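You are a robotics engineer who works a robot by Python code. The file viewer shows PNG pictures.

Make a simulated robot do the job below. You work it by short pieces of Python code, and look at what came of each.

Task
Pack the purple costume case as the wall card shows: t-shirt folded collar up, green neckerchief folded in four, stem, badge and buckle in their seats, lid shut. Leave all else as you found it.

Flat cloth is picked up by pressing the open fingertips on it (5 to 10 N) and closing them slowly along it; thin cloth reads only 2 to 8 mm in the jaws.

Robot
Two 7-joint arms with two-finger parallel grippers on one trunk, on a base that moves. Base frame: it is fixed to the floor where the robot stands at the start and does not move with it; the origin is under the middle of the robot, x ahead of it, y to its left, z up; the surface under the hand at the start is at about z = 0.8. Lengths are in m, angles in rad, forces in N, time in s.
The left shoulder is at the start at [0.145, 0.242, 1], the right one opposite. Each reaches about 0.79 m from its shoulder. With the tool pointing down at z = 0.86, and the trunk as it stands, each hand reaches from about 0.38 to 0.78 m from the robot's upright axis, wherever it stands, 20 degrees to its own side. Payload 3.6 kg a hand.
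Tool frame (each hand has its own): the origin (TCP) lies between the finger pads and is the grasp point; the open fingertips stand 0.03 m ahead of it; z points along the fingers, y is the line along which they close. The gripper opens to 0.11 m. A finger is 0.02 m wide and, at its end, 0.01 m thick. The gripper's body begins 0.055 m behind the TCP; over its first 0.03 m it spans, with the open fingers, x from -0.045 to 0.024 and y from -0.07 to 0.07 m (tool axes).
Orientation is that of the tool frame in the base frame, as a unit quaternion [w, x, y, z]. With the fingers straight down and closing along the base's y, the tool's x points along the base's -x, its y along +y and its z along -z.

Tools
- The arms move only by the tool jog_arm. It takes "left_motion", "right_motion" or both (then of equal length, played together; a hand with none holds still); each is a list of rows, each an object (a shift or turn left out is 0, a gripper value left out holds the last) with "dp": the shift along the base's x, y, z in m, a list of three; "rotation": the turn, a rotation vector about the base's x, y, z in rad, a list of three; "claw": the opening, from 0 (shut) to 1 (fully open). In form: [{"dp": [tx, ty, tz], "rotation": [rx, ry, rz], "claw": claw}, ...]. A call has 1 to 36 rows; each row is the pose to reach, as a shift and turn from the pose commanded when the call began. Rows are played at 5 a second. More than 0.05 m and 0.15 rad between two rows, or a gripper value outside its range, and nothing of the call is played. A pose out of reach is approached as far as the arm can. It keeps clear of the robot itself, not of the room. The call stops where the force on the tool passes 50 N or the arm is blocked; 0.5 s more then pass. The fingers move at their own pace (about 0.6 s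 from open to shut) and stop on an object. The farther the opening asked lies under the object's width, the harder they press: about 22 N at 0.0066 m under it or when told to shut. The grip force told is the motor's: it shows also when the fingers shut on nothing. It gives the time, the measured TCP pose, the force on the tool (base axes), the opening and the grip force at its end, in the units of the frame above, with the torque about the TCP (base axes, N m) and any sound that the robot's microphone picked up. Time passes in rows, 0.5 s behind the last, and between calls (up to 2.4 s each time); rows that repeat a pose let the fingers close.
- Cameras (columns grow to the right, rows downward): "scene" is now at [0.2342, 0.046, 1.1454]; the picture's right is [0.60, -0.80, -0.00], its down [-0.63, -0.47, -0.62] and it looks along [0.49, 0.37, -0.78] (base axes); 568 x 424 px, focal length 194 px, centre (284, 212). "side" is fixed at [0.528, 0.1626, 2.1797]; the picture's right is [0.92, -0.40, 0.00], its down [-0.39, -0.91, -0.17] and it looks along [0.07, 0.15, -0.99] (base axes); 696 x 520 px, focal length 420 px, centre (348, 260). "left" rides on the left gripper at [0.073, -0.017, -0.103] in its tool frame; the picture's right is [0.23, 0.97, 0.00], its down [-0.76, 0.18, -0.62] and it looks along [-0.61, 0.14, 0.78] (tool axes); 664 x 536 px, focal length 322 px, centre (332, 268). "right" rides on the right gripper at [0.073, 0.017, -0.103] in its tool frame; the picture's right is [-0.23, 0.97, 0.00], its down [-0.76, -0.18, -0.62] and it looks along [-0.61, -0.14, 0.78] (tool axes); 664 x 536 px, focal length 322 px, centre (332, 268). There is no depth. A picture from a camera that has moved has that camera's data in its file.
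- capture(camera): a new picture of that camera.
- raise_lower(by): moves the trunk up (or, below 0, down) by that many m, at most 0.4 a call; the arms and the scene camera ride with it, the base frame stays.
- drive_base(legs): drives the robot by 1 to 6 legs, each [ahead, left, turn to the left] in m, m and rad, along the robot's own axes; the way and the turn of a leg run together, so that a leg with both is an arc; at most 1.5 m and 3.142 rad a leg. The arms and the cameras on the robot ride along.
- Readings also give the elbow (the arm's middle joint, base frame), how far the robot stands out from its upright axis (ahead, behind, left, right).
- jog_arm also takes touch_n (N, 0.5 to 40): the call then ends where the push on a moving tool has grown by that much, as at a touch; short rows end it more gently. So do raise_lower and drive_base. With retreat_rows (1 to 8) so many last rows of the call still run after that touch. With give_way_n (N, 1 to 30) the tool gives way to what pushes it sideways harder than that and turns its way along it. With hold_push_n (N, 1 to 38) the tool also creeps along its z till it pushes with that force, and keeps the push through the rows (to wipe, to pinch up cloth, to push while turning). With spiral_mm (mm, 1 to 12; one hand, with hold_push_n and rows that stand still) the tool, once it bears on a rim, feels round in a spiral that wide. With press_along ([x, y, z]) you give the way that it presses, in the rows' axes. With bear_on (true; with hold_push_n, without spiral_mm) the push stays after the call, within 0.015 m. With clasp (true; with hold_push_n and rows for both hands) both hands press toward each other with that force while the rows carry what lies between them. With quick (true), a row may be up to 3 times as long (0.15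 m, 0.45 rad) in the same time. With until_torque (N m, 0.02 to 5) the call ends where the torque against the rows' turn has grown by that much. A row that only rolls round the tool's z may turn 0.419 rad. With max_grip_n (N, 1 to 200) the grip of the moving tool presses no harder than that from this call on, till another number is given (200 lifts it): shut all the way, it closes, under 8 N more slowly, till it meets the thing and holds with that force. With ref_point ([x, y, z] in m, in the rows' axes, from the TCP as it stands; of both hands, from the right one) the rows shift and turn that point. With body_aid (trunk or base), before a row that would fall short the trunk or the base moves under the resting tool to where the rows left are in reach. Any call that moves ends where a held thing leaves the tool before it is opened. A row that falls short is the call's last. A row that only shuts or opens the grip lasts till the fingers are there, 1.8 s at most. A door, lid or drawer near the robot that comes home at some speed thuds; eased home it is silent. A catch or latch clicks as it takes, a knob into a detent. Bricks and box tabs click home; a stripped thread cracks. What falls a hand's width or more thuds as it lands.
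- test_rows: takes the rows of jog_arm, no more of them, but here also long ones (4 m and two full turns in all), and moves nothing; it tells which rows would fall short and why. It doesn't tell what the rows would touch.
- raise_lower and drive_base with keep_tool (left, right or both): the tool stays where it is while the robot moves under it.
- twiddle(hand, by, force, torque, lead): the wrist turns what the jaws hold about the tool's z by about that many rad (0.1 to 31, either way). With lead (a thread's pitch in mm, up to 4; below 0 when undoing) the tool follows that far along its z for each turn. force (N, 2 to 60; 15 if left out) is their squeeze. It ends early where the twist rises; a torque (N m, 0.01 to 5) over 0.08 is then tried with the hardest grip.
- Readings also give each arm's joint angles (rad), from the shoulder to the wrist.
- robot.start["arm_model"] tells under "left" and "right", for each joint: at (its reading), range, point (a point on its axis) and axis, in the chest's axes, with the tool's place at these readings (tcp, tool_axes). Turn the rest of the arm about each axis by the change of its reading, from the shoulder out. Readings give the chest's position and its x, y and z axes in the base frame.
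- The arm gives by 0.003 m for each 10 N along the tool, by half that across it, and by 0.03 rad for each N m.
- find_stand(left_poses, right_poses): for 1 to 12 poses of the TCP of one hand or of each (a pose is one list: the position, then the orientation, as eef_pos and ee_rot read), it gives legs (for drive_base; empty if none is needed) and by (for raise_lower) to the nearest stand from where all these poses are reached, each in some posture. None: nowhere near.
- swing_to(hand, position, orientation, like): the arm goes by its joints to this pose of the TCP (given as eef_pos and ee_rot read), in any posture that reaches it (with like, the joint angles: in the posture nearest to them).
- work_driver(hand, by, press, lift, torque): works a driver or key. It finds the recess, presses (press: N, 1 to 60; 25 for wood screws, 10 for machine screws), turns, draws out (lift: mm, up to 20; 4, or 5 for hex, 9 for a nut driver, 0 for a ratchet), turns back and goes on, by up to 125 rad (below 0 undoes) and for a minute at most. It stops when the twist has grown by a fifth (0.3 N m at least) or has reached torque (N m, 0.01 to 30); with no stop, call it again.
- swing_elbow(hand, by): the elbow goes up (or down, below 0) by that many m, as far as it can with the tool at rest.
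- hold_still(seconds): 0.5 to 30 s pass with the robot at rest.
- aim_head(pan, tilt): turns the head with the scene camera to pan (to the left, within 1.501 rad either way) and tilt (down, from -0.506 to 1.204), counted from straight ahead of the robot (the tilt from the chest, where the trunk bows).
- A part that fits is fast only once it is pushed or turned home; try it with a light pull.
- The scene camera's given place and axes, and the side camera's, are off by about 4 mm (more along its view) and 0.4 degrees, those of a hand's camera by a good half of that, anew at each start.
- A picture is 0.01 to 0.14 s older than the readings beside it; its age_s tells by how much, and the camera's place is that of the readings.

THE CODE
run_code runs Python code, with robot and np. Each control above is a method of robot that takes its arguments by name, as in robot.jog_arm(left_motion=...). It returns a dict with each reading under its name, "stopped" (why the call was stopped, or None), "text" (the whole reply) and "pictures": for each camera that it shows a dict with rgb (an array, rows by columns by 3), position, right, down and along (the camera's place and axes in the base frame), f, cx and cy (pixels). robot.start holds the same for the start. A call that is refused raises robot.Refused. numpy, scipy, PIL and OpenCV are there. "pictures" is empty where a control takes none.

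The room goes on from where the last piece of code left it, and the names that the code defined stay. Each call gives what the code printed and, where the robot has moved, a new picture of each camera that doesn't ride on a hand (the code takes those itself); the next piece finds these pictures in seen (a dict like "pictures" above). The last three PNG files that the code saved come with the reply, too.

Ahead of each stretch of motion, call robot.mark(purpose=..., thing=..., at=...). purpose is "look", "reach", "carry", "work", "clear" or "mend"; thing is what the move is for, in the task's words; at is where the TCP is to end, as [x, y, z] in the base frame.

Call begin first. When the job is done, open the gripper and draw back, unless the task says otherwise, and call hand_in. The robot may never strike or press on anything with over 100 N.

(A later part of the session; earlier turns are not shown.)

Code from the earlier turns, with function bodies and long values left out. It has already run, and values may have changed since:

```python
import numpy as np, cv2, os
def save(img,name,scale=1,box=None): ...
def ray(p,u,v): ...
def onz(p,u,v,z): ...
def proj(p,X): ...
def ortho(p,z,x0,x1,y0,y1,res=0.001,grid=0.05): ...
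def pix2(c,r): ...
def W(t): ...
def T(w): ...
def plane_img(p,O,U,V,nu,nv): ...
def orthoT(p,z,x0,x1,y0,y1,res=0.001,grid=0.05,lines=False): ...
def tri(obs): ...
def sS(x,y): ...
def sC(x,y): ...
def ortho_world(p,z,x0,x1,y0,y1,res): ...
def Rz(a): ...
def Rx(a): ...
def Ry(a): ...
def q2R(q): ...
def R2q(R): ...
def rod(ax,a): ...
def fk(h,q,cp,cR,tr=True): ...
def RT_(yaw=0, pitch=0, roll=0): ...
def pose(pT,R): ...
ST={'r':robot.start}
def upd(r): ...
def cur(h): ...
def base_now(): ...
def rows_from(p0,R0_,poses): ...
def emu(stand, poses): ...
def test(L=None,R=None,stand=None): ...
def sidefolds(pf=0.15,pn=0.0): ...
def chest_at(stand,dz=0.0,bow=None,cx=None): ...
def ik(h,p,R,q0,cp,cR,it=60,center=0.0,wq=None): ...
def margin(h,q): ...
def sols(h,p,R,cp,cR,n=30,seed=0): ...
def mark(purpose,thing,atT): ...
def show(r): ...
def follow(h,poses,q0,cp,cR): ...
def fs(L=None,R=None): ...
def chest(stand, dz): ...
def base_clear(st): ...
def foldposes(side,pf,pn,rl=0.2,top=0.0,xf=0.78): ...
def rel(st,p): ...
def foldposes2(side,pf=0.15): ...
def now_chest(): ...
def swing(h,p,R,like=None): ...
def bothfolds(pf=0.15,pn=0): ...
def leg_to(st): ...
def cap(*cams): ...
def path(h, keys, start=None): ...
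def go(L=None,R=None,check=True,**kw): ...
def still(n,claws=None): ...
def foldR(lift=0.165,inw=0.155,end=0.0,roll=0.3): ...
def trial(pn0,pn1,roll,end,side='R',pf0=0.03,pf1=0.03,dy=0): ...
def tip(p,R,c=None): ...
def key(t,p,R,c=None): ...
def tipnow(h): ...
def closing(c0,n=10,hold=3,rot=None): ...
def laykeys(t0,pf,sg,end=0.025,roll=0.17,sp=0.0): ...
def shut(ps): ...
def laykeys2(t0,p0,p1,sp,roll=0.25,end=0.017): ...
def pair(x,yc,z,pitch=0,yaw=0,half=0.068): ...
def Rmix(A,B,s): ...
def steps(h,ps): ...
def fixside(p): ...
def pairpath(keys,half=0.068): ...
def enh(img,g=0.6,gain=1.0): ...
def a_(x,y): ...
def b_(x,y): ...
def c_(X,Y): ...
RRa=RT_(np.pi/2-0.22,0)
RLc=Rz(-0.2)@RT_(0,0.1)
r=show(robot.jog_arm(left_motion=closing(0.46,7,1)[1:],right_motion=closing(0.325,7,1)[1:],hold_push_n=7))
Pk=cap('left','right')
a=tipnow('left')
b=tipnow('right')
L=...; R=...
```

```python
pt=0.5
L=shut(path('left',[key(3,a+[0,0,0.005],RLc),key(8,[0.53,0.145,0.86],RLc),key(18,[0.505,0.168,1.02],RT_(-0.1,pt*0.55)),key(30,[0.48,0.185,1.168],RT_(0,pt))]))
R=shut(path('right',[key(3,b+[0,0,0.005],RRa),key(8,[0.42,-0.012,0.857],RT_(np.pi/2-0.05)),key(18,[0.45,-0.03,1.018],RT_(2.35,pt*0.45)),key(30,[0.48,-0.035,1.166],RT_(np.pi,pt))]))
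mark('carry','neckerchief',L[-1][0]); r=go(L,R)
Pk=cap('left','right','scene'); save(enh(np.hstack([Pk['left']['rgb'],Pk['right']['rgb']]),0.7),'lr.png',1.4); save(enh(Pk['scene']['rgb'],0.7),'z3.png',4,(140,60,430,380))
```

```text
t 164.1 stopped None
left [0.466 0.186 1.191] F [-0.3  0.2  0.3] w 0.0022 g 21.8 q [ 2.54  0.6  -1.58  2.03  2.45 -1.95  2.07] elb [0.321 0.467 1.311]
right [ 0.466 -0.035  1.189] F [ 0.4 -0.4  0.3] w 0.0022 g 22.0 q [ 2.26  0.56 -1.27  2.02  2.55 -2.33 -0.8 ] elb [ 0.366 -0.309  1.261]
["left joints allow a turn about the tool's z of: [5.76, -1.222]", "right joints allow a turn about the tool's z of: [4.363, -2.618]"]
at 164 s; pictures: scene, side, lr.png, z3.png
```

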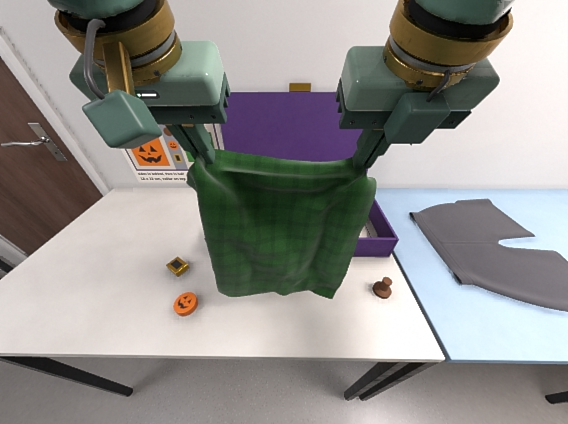

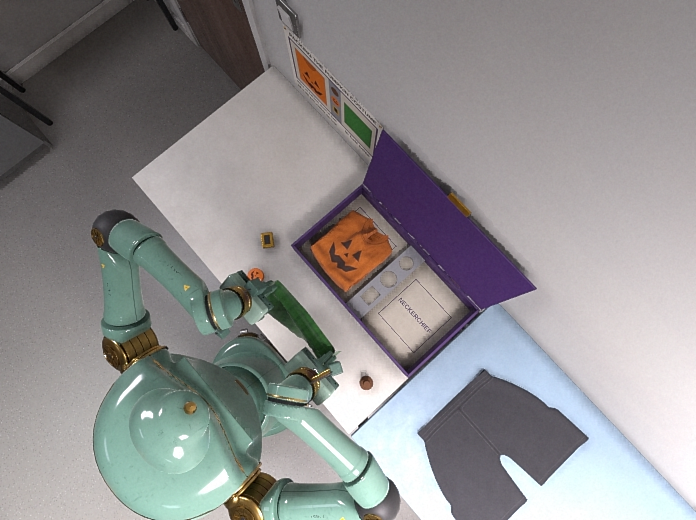

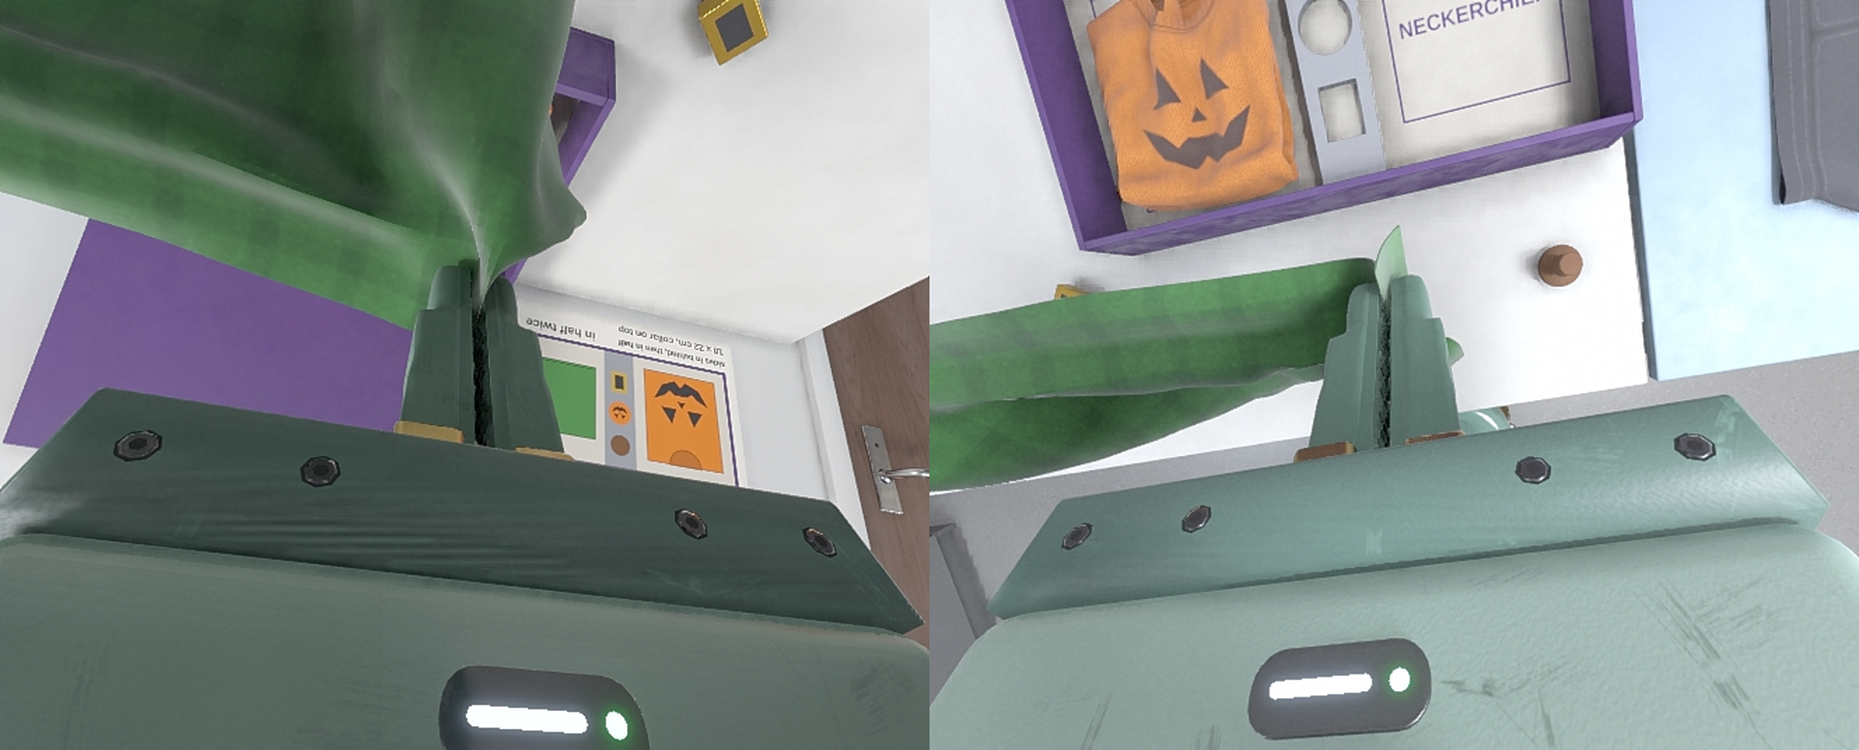

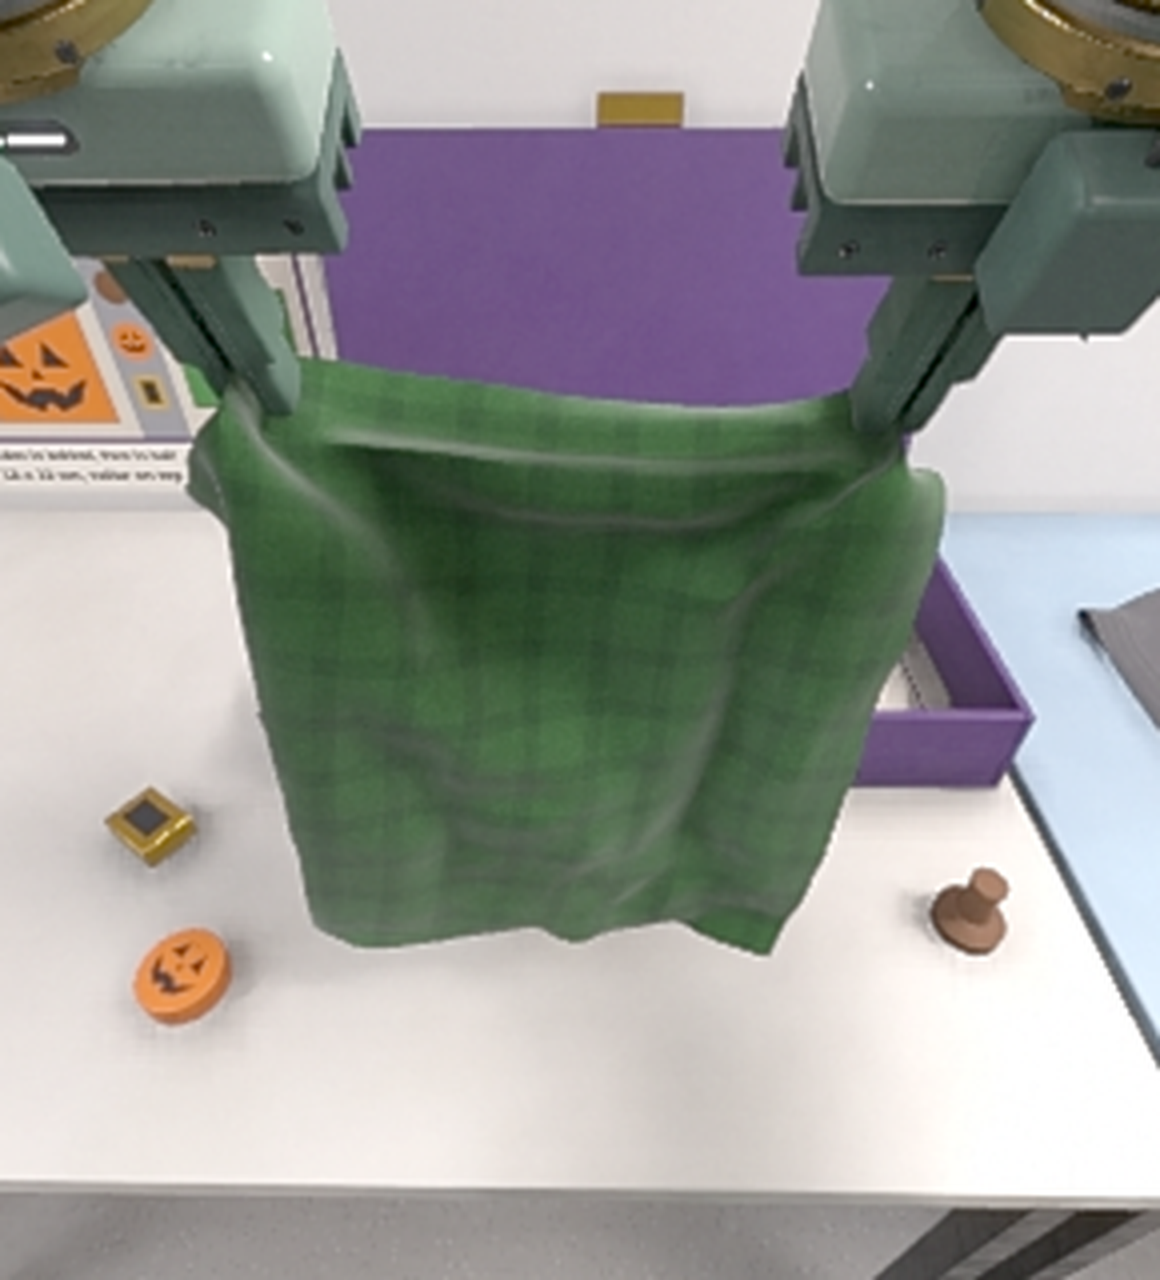

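```python
def onx(p,u,v,X):
    d=T(ray(p,u,v));o=T(p['position']); return o+(X-o[0])/d[0]*d
for X in (0.46,0.48,0.50):
    print(X,onx(Pk['scene'],332.5,298,X),onx(Pk['scene'],219,290,X),onx(Pk['scene'],283,294,X))
print(T(Pk['scene']['position']))
save(enh(seen['side']['rgb'],0.7),'z.png',8,(230,250,370,390))
P9=Pk
```

```text
0.46 [ 0.46  -0.05   0.795] [0.46  0.234 0.834] [0.46  0.077 0.815]
0.48 [ 0.48  -0.061  0.754] [0.48  0.248 0.797] [0.48  0.078 0.776]
0.5 [ 0.5   -0.071  0.713] [0.5   0.261 0.759] [0.5   0.078 0.736]
[0.221 0.074 1.288]
at 164 s; pictures: z.png
```

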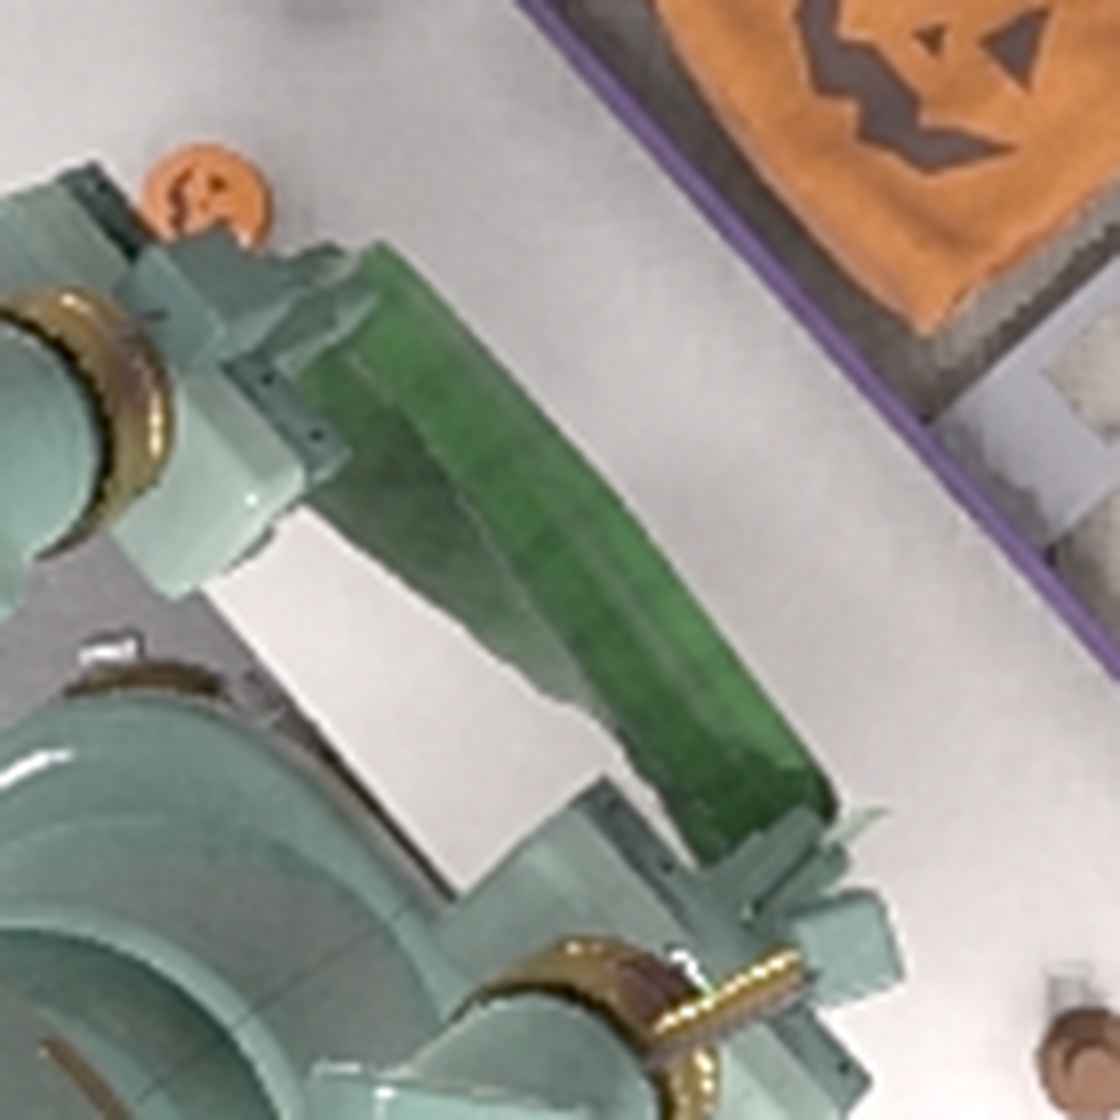

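```python
X,e=tri([(fixside(seen['side']),300,337.5),(Pk['scene'],283,294)]);print(T(X),e)
S5=np.array([0.03,0.635,0.0])
mark('carry','neckerchief',[0.47,0.745,1.19])
show(robot.drive_base(legs=[leg_to(S5)])); print(base_now(),tipnow('left'),tipnow('right'))
Pk=cap('left','right','scene','side'); save(enh(Pk['scene']['rgb'],0.7),'z3.png',4,(140,100,430,380)); save(enh(Pk['side']['rgb'],0.7),'z.png',8,(100,100,260,260))
```

```text
[0.426 0.067 0.881] [array([-1.9, -2.6]), array([4.5, 0.5])]
t 167.7 stopped None
left [0.469 0.742 1.191] F [-0.4 -0.3  0.1] w 0.0022 g 22.3 q [ 2.54  0.6  -1.58  2.03  2.46 -1.95  2.07] elb [0.325 1.024 1.312]
right [0.469 0.52  1.189] F [ 0.3 -1.1  0.3] w 0.0022 g 22.1 q [ 2.26  0.56 -1.27  2.02  2.55 -2.33 -0.8 ] elb [0.367 0.249 1.261]
(np.float64(0.02870755468082427), np.float64(0.6318407048491317), np.float64(-0.0021405823669566337)) [0.483 0.742 1.165] [0.483 0.521 1.163]
at 168 s; pictures: scene, side, z3.png, z.png
```

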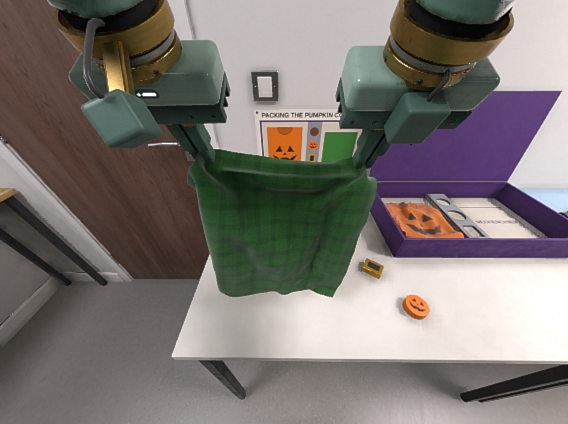

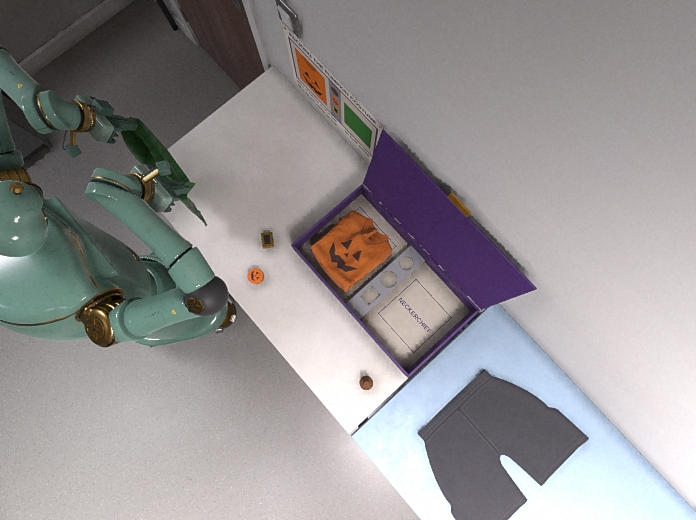

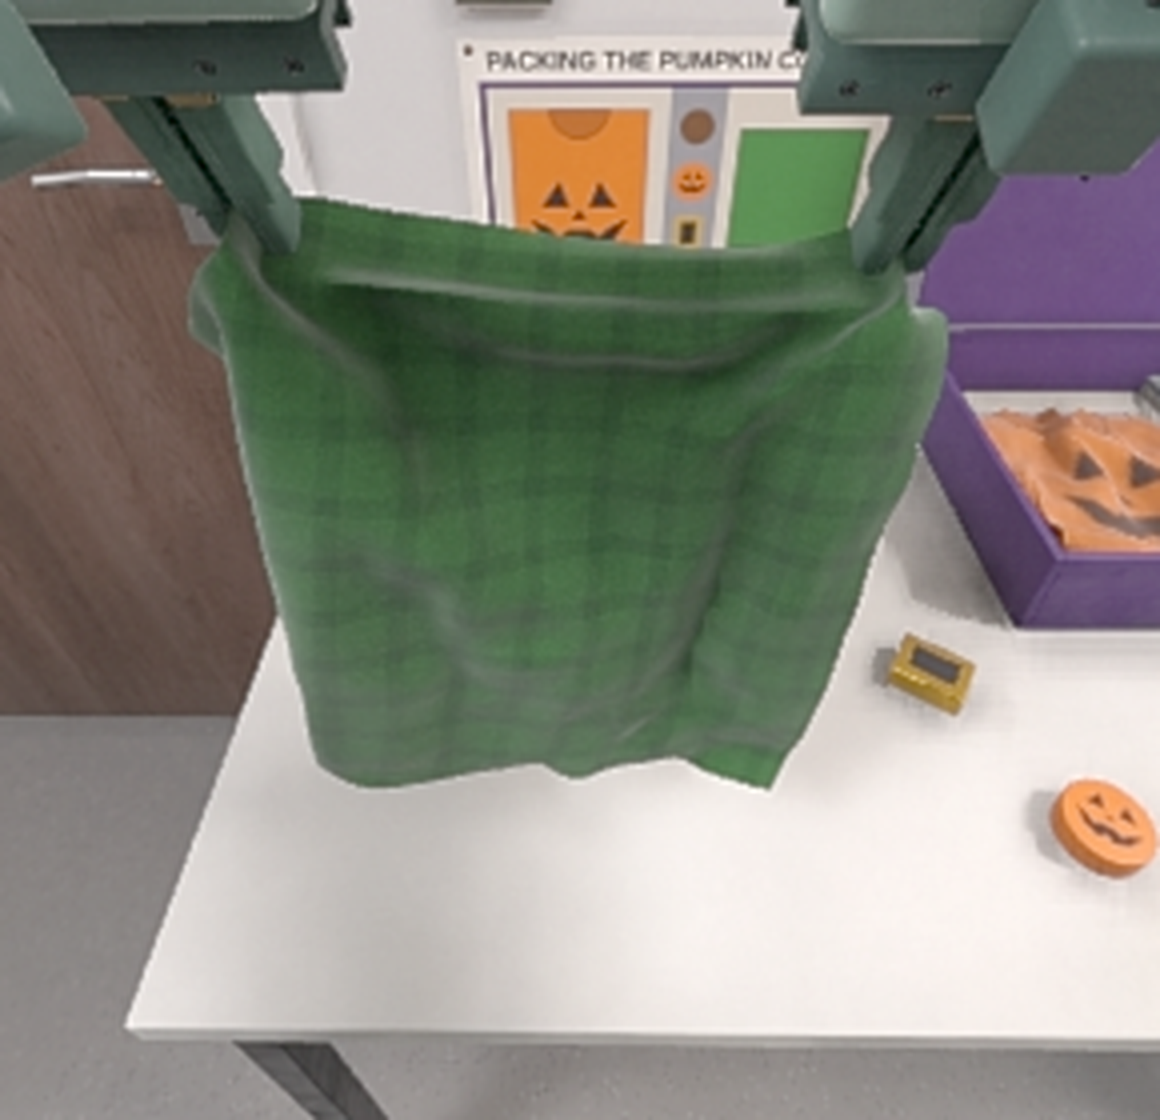

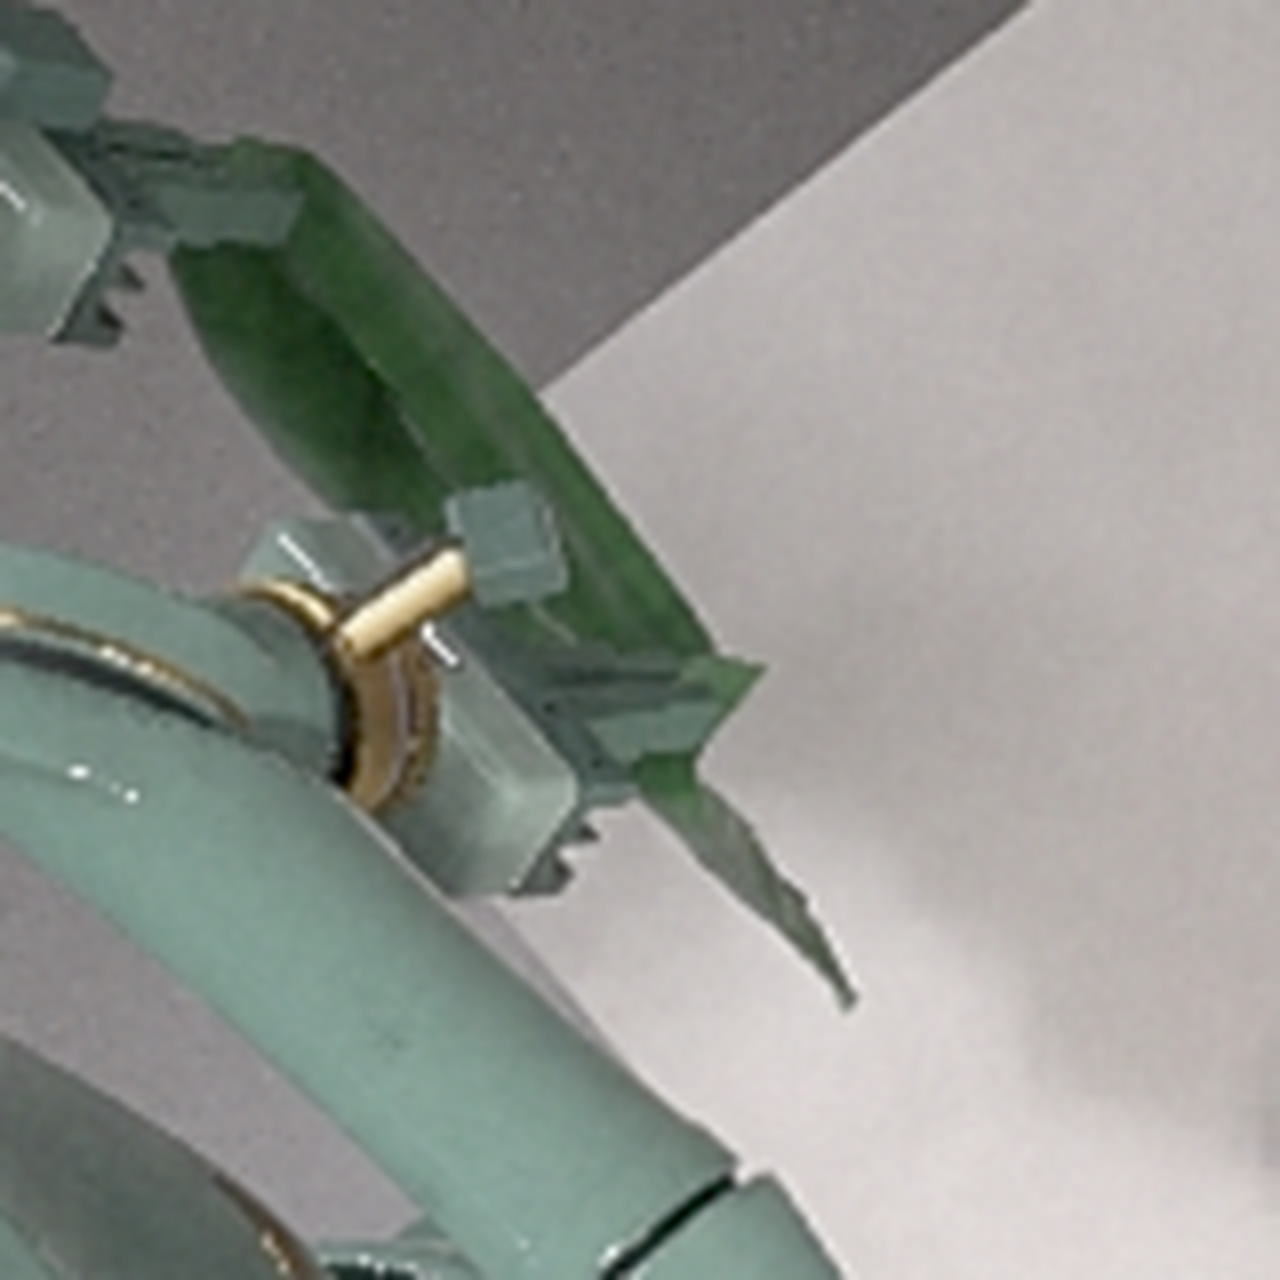

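```python
X,e=tri([(fixside(Pk['side']),206.2,225.6),(Pk['scene'],332.3,297.2)]);print(T(X),e)
def clothpath(keys):
    kl=[];kr=[]
    for t,x,z,p,half in keys:
        kl.append(key(t,[x,0.637+half,z+0.002],RT_(0,p))); kr.append(key(t,[x,0.637-half,z],RT_(np.pi,p)))
    return shut(path('left',kl)),shut(path('right',kr))
L,R=clothpath([(6,0.435,1.125,0.5,0.112),(9,0.445,1.095,0.5,0.113),(13,0.495,1.055,0.48,0.113),(24,0.655,0.895,0.36,0.113),(29,0.715,0.835,0.3,0.113),(32,0.735,0.815,0.28,0.113)])
mark('work','neckerchief',L[-1][0]); r=go(L,R)
Pk=cap('left','right','scene','side'); save(enh(np.hstack([Pk['left']['rgb'],Pk['right']['rgb']]),0.7),'lr.png',1.4)
save(enh(np.hstack([orthoT(Pk['scene'],0.802,0.34,0.82,0.42,0.86,0.0006),orthoT(fixside(Pk['side']),0.802,0.34,0.82,0.42,0.86,0.0006)]),0.7),'o.png',1.1)
```

```text
[0.429 0.526 0.869] [array([-0. ,  0.2]), array([-0.3, -0.3])]
t 174.6 stopped None
left [0.726 0.751 0.845] F [-0.7  0.1  0. ] w 0.0022 g 22.0 q [ 1.62  0.2  -1.6   0.88  1.71 -1.42  1.13] elb [0.432 0.908 1.073]
right [0.727 0.525 0.843] F [ 0.2 -0.8  0.6] w 0.0022 g 21.7 q [ 1.43  0.12 -1.13  0.83  1.38 -1.66 -2.02] elb [0.423 0.38  1.029]
["left joints allow a turn about the tool's z of: [4.014, -1.92]", "right joints allow a turn about the tool's z of: [5.061, -0.873]"]
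at 175 s; pictures: scene, side, lr.png, o.png
```

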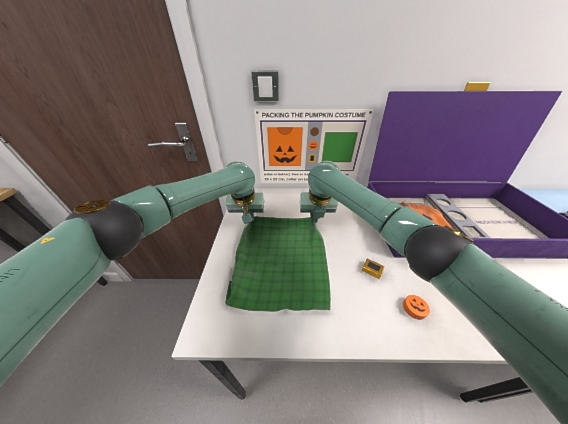

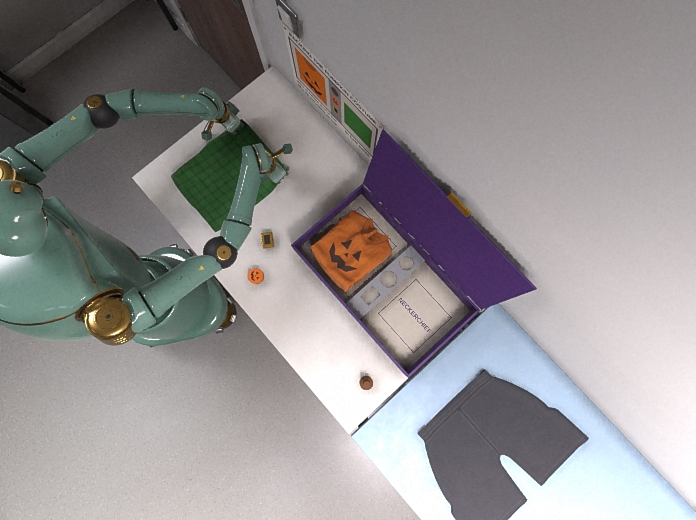

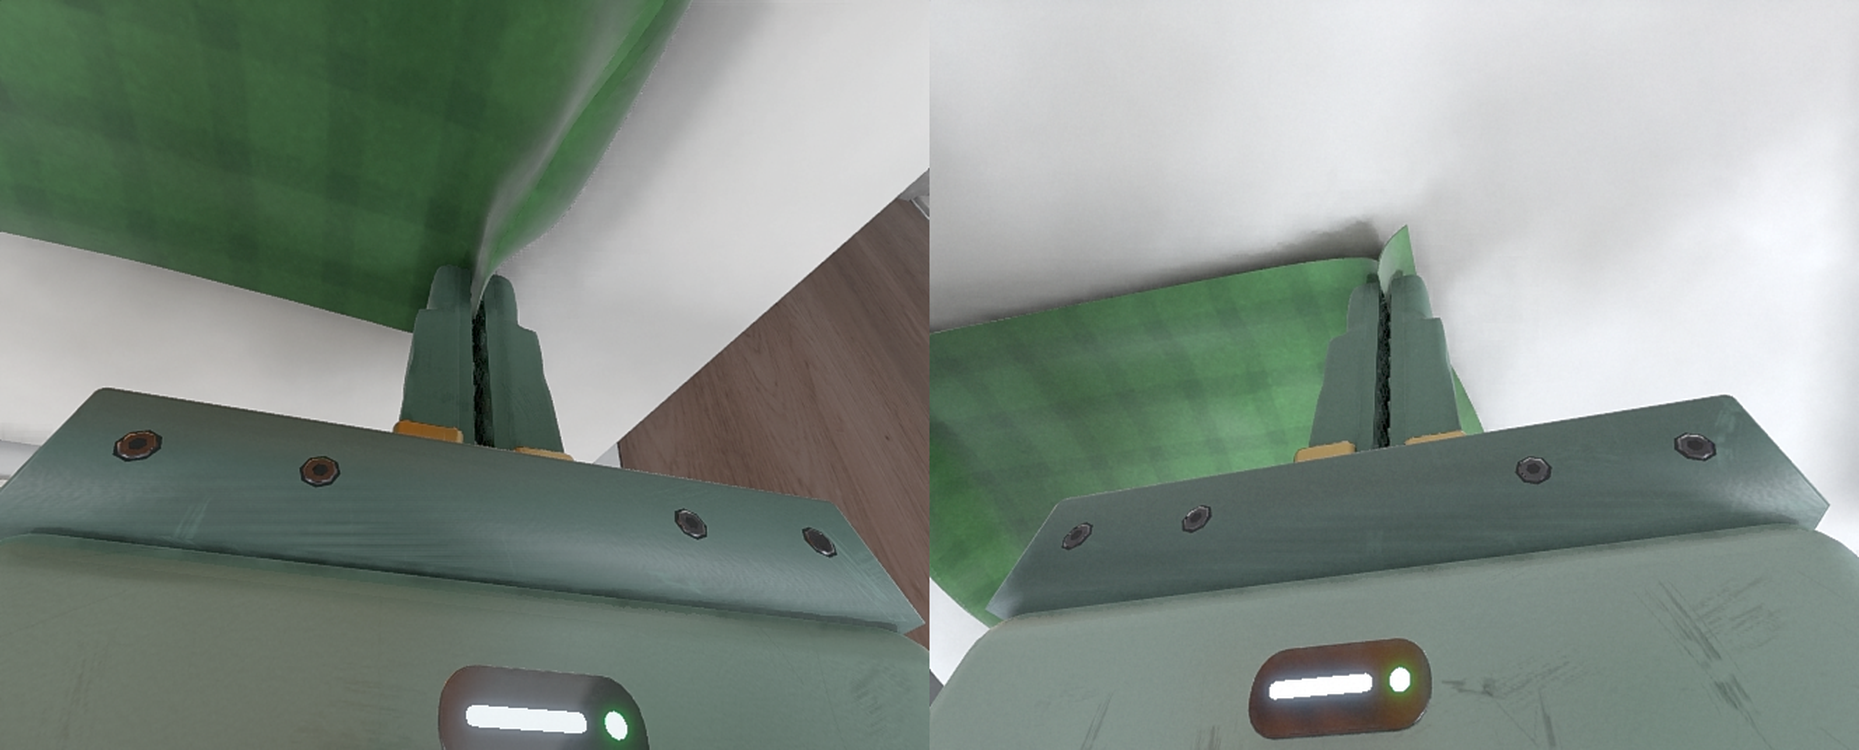

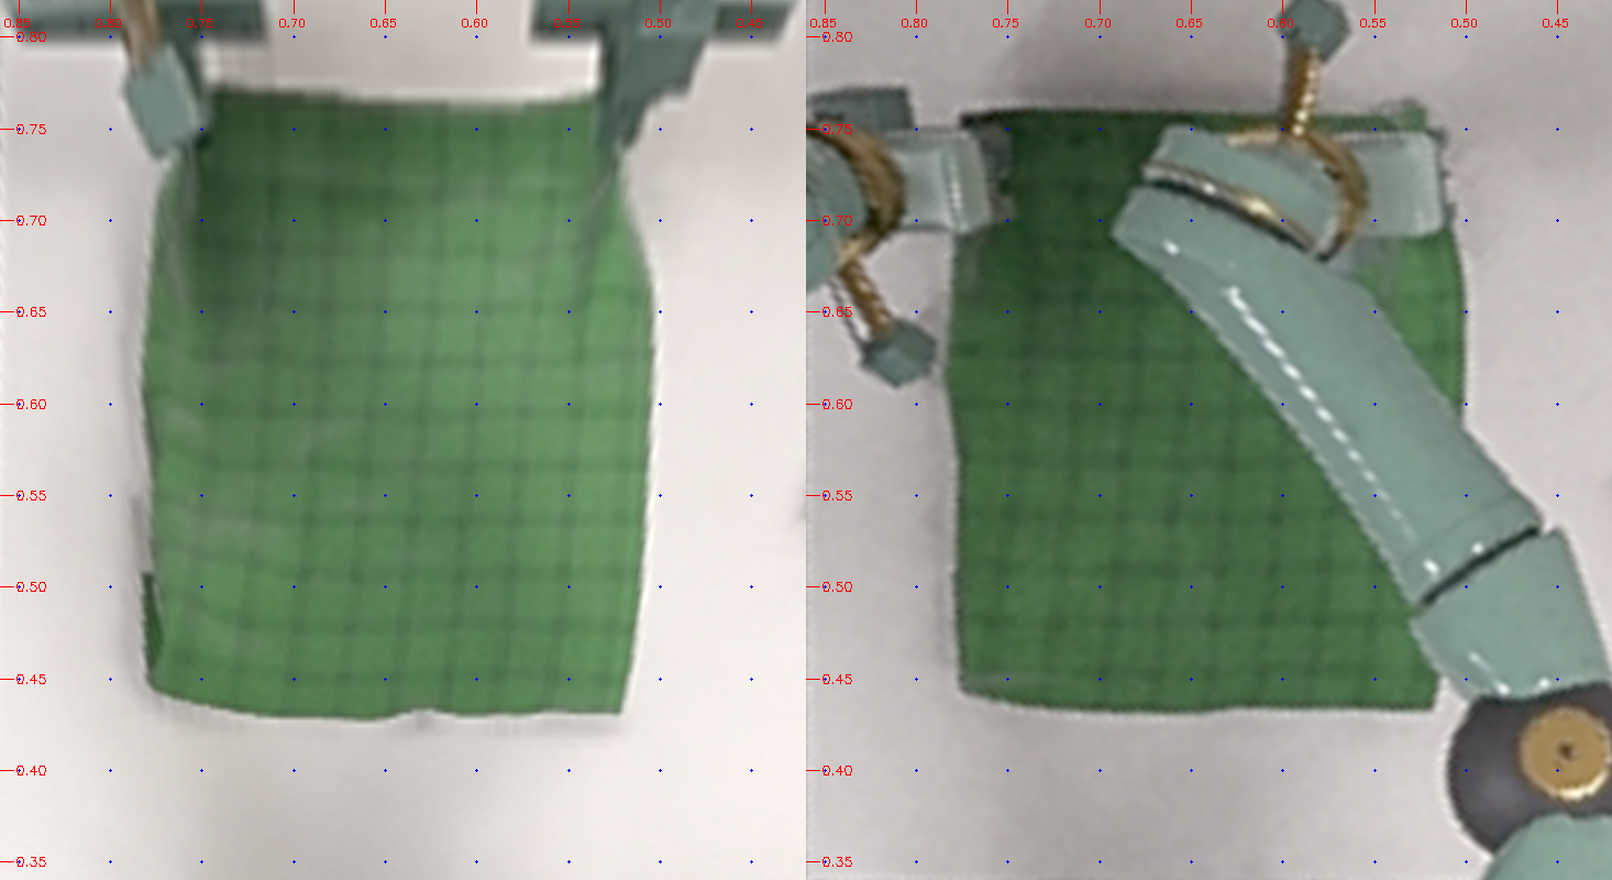

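```python
mark('clear','neckerchief',cur('left')[0]+[0,0.02,-0.01])
def openrows(sg,c1,n0=6):
    rows=[{'dp':[float(v) for v in W([0,0,-min(0.008,0.003*(i+1))])],'claw':0.0} for i in range(n0)]
    for s_ in (0.25,0.5,0.75,1.0): rows.append({'dp':[float(v) for v in W([0,sg*s_*c1*0.055,-0.008])],'claw':float(max(0.11,s_*c1))})
    return rows
r=show(robot.jog_arm(left_motion=openrows(1,0.4),right_motion=openrows(-1,0.33),hold_push_n=3,press_along=[0,0,-1]))
print(tipnow('left'),tipnow('right'))
Pk=cap('left','right','scene','side'); save(enh(np.hstack([Pk['left']['rgb'],Pk['right']['rgb']]),0.7),'lr.png',1.4)
save(enh(Pk['scene']['rgb'],0.7),'z3.png',8,(200,190,360,330))
```

```text
t 177.1 stopped None
left [0.727 0.773 0.833] F [-0.3  0.2  0.2] w 0.0445 g 0.0 q [ 1.6   0.25 -1.59  0.89  1.69 -1.4   1.1 ] elb [0.429 0.923 1.066]
right [0.727 0.507 0.83 ] F [ 0.5 -0.3  0.5] w 0.0367 g 0.0 q [ 1.41  0.16 -1.12  0.84  1.37 -1.63 -2.05] elb [0.421 0.368 1.021]
[0.735 0.773 0.804] [0.735 0.507 0.801]
at 177 s; pictures: scene, side, lr.png, z3.png
```

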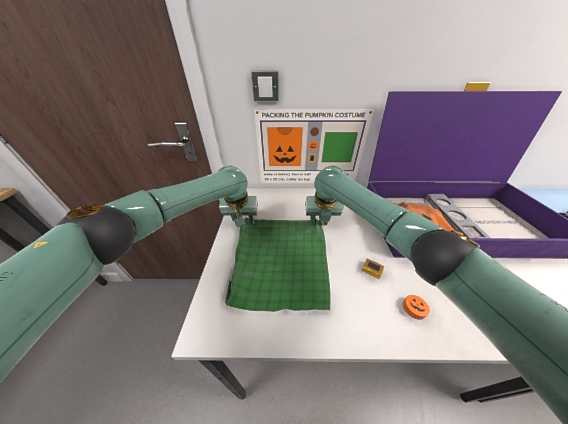

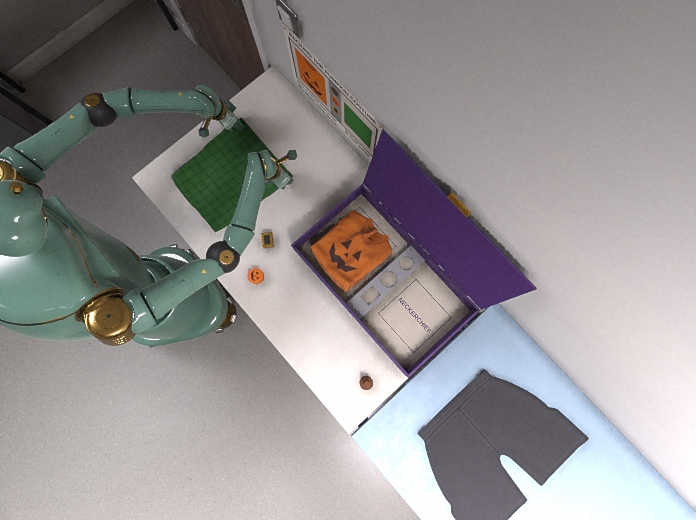

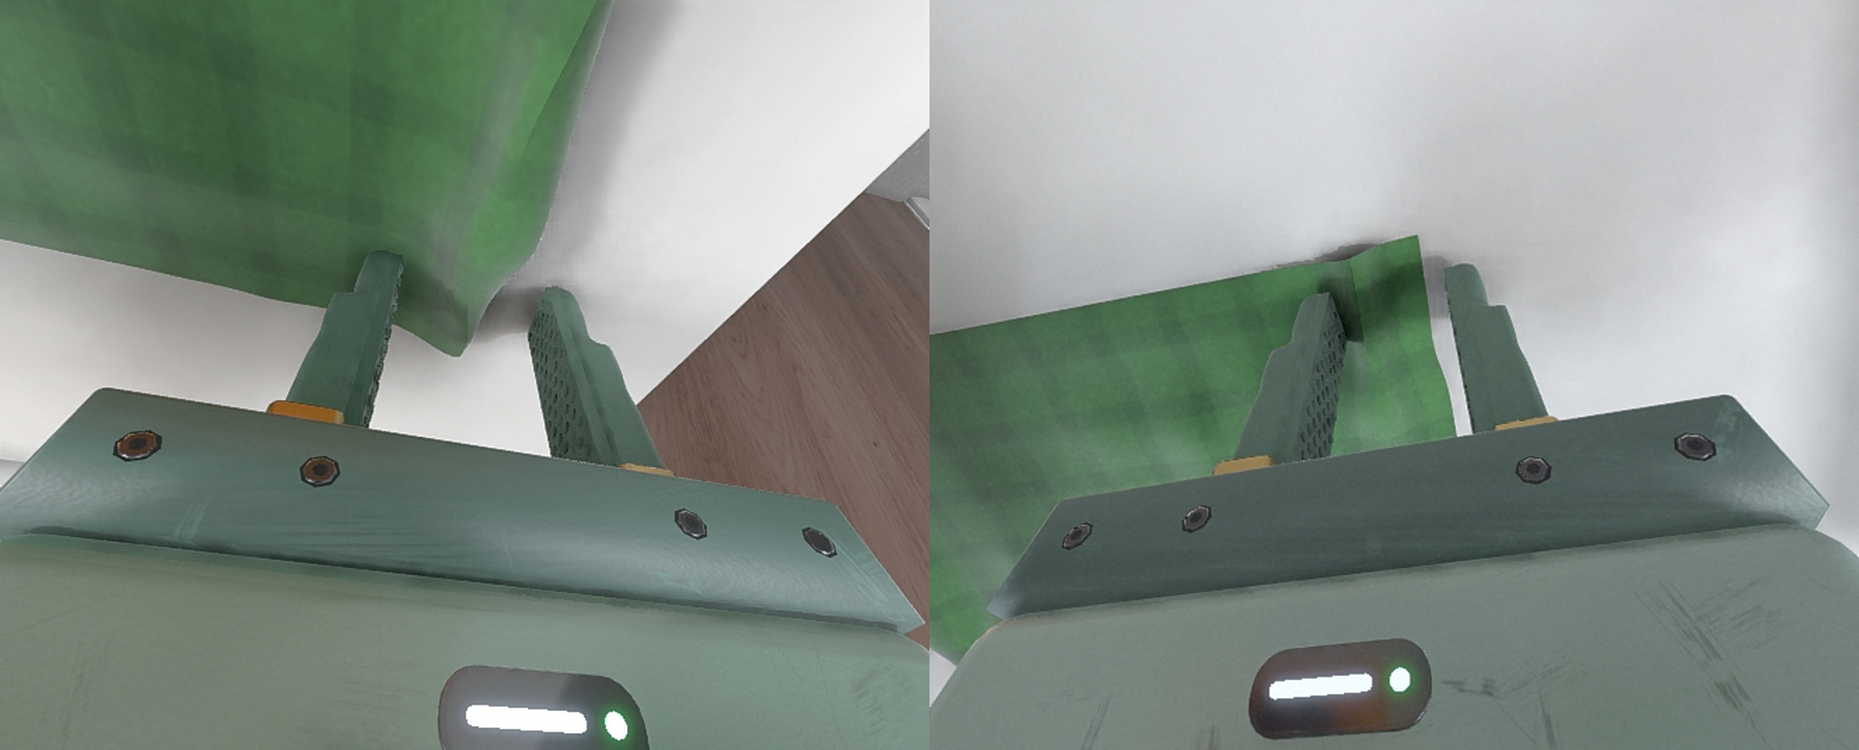

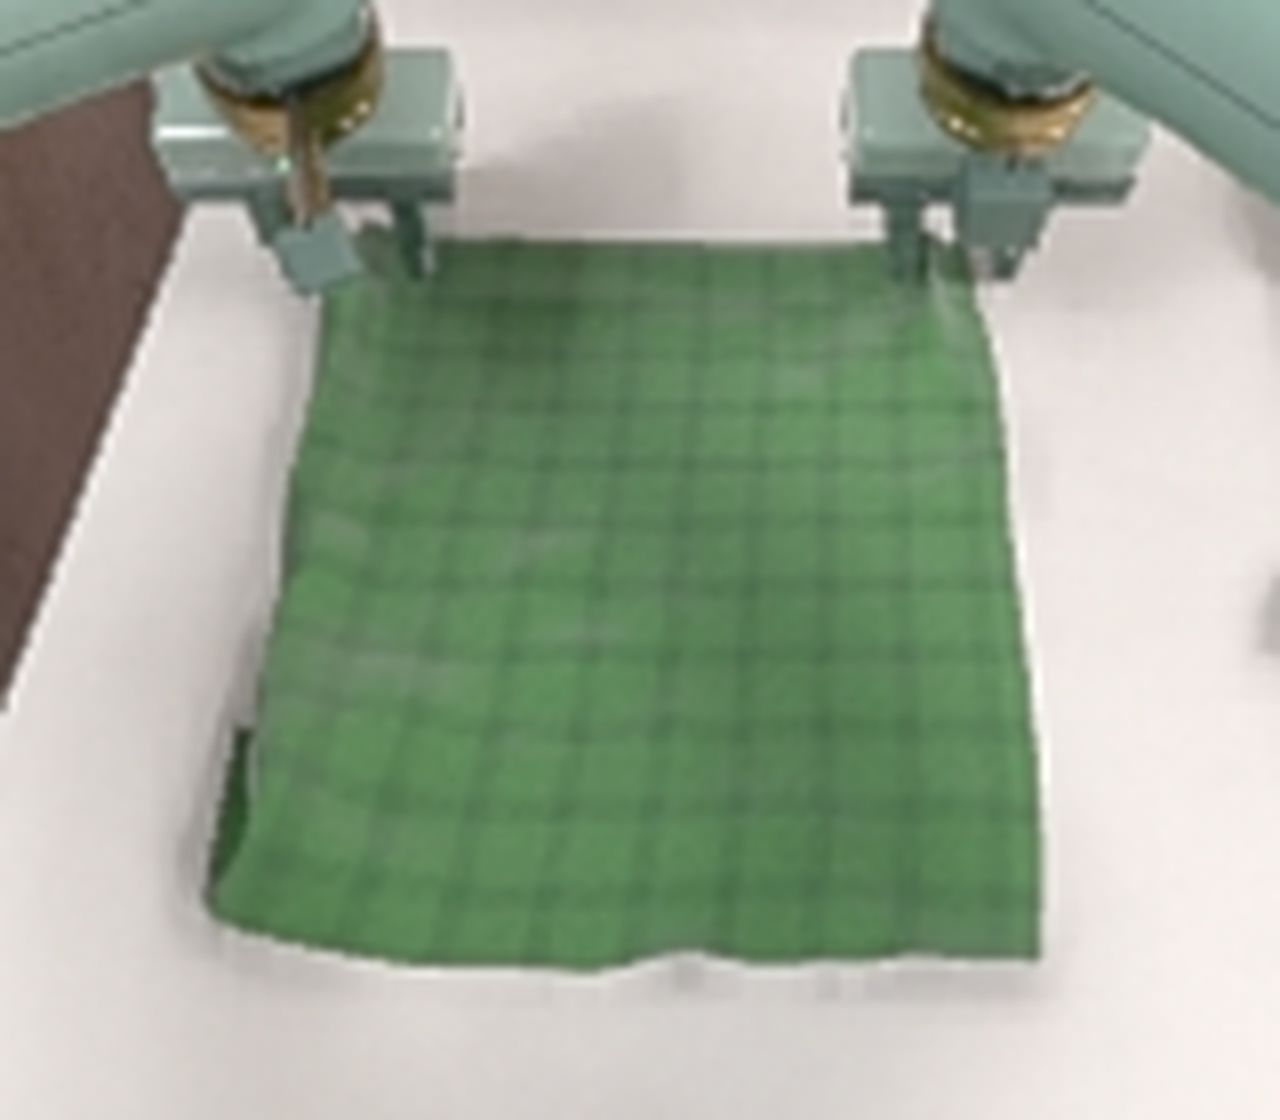

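```python
PA=Pk
im=orthoT(PA['scene'],0.801,0.40,0.80,0.46,0.84,0.0004,0.02).astype(float)
save(np.clip((enh(im,0.7).astype(float)-60)*2,0,255),'o.png',1.2)
for st in [(0.15,0.48,0.45),(0.15,0.45,0.55),(0.16,0.42,0.62)]:
    N=[tip([0.55,0.72,0.89],RT_(0,0.1))];F=[tip([0.72,0.6,0.89],RT_(np.pi,0.1))]
    for y,z,roll in [(0.675,0.84,0),(0.675,0.80,0),(0.56,0.98,0),(0.725,0.81,-0.25),(0.73,0.87,-0.2)]:
        N.append(tip([0.458,y+0.006,z],RT_(0,0,roll)));F.append(tip([0.733,y-0.006,z],RT_(np.pi,0.1,roll)))
    N.append(tip([0.52,0.74,0.88],RT_(-0.8)));F.append(tip([0.68,0.6,0.88],RT_(2.3)))
    for z in (0.87,0.80,1.07):
        l,r_=pair(0.595,0.655,z,0,0,0.06);N.append(l);F.append(r_)
    print(st,base_clear(np.array(st)),test(N,F,stand=st)['text'])
```

```text
(0.15, 0.48, 0.45) 0.10600073991609757 every row is in reach
(0.15, 0.45, 0.55) 0.1398980945740121 every row is in reach
(0.16, 0.42, 0.62) 0.16305918660365354 every row is in reach
at 177 s; pictures: scene, side, o.png
```

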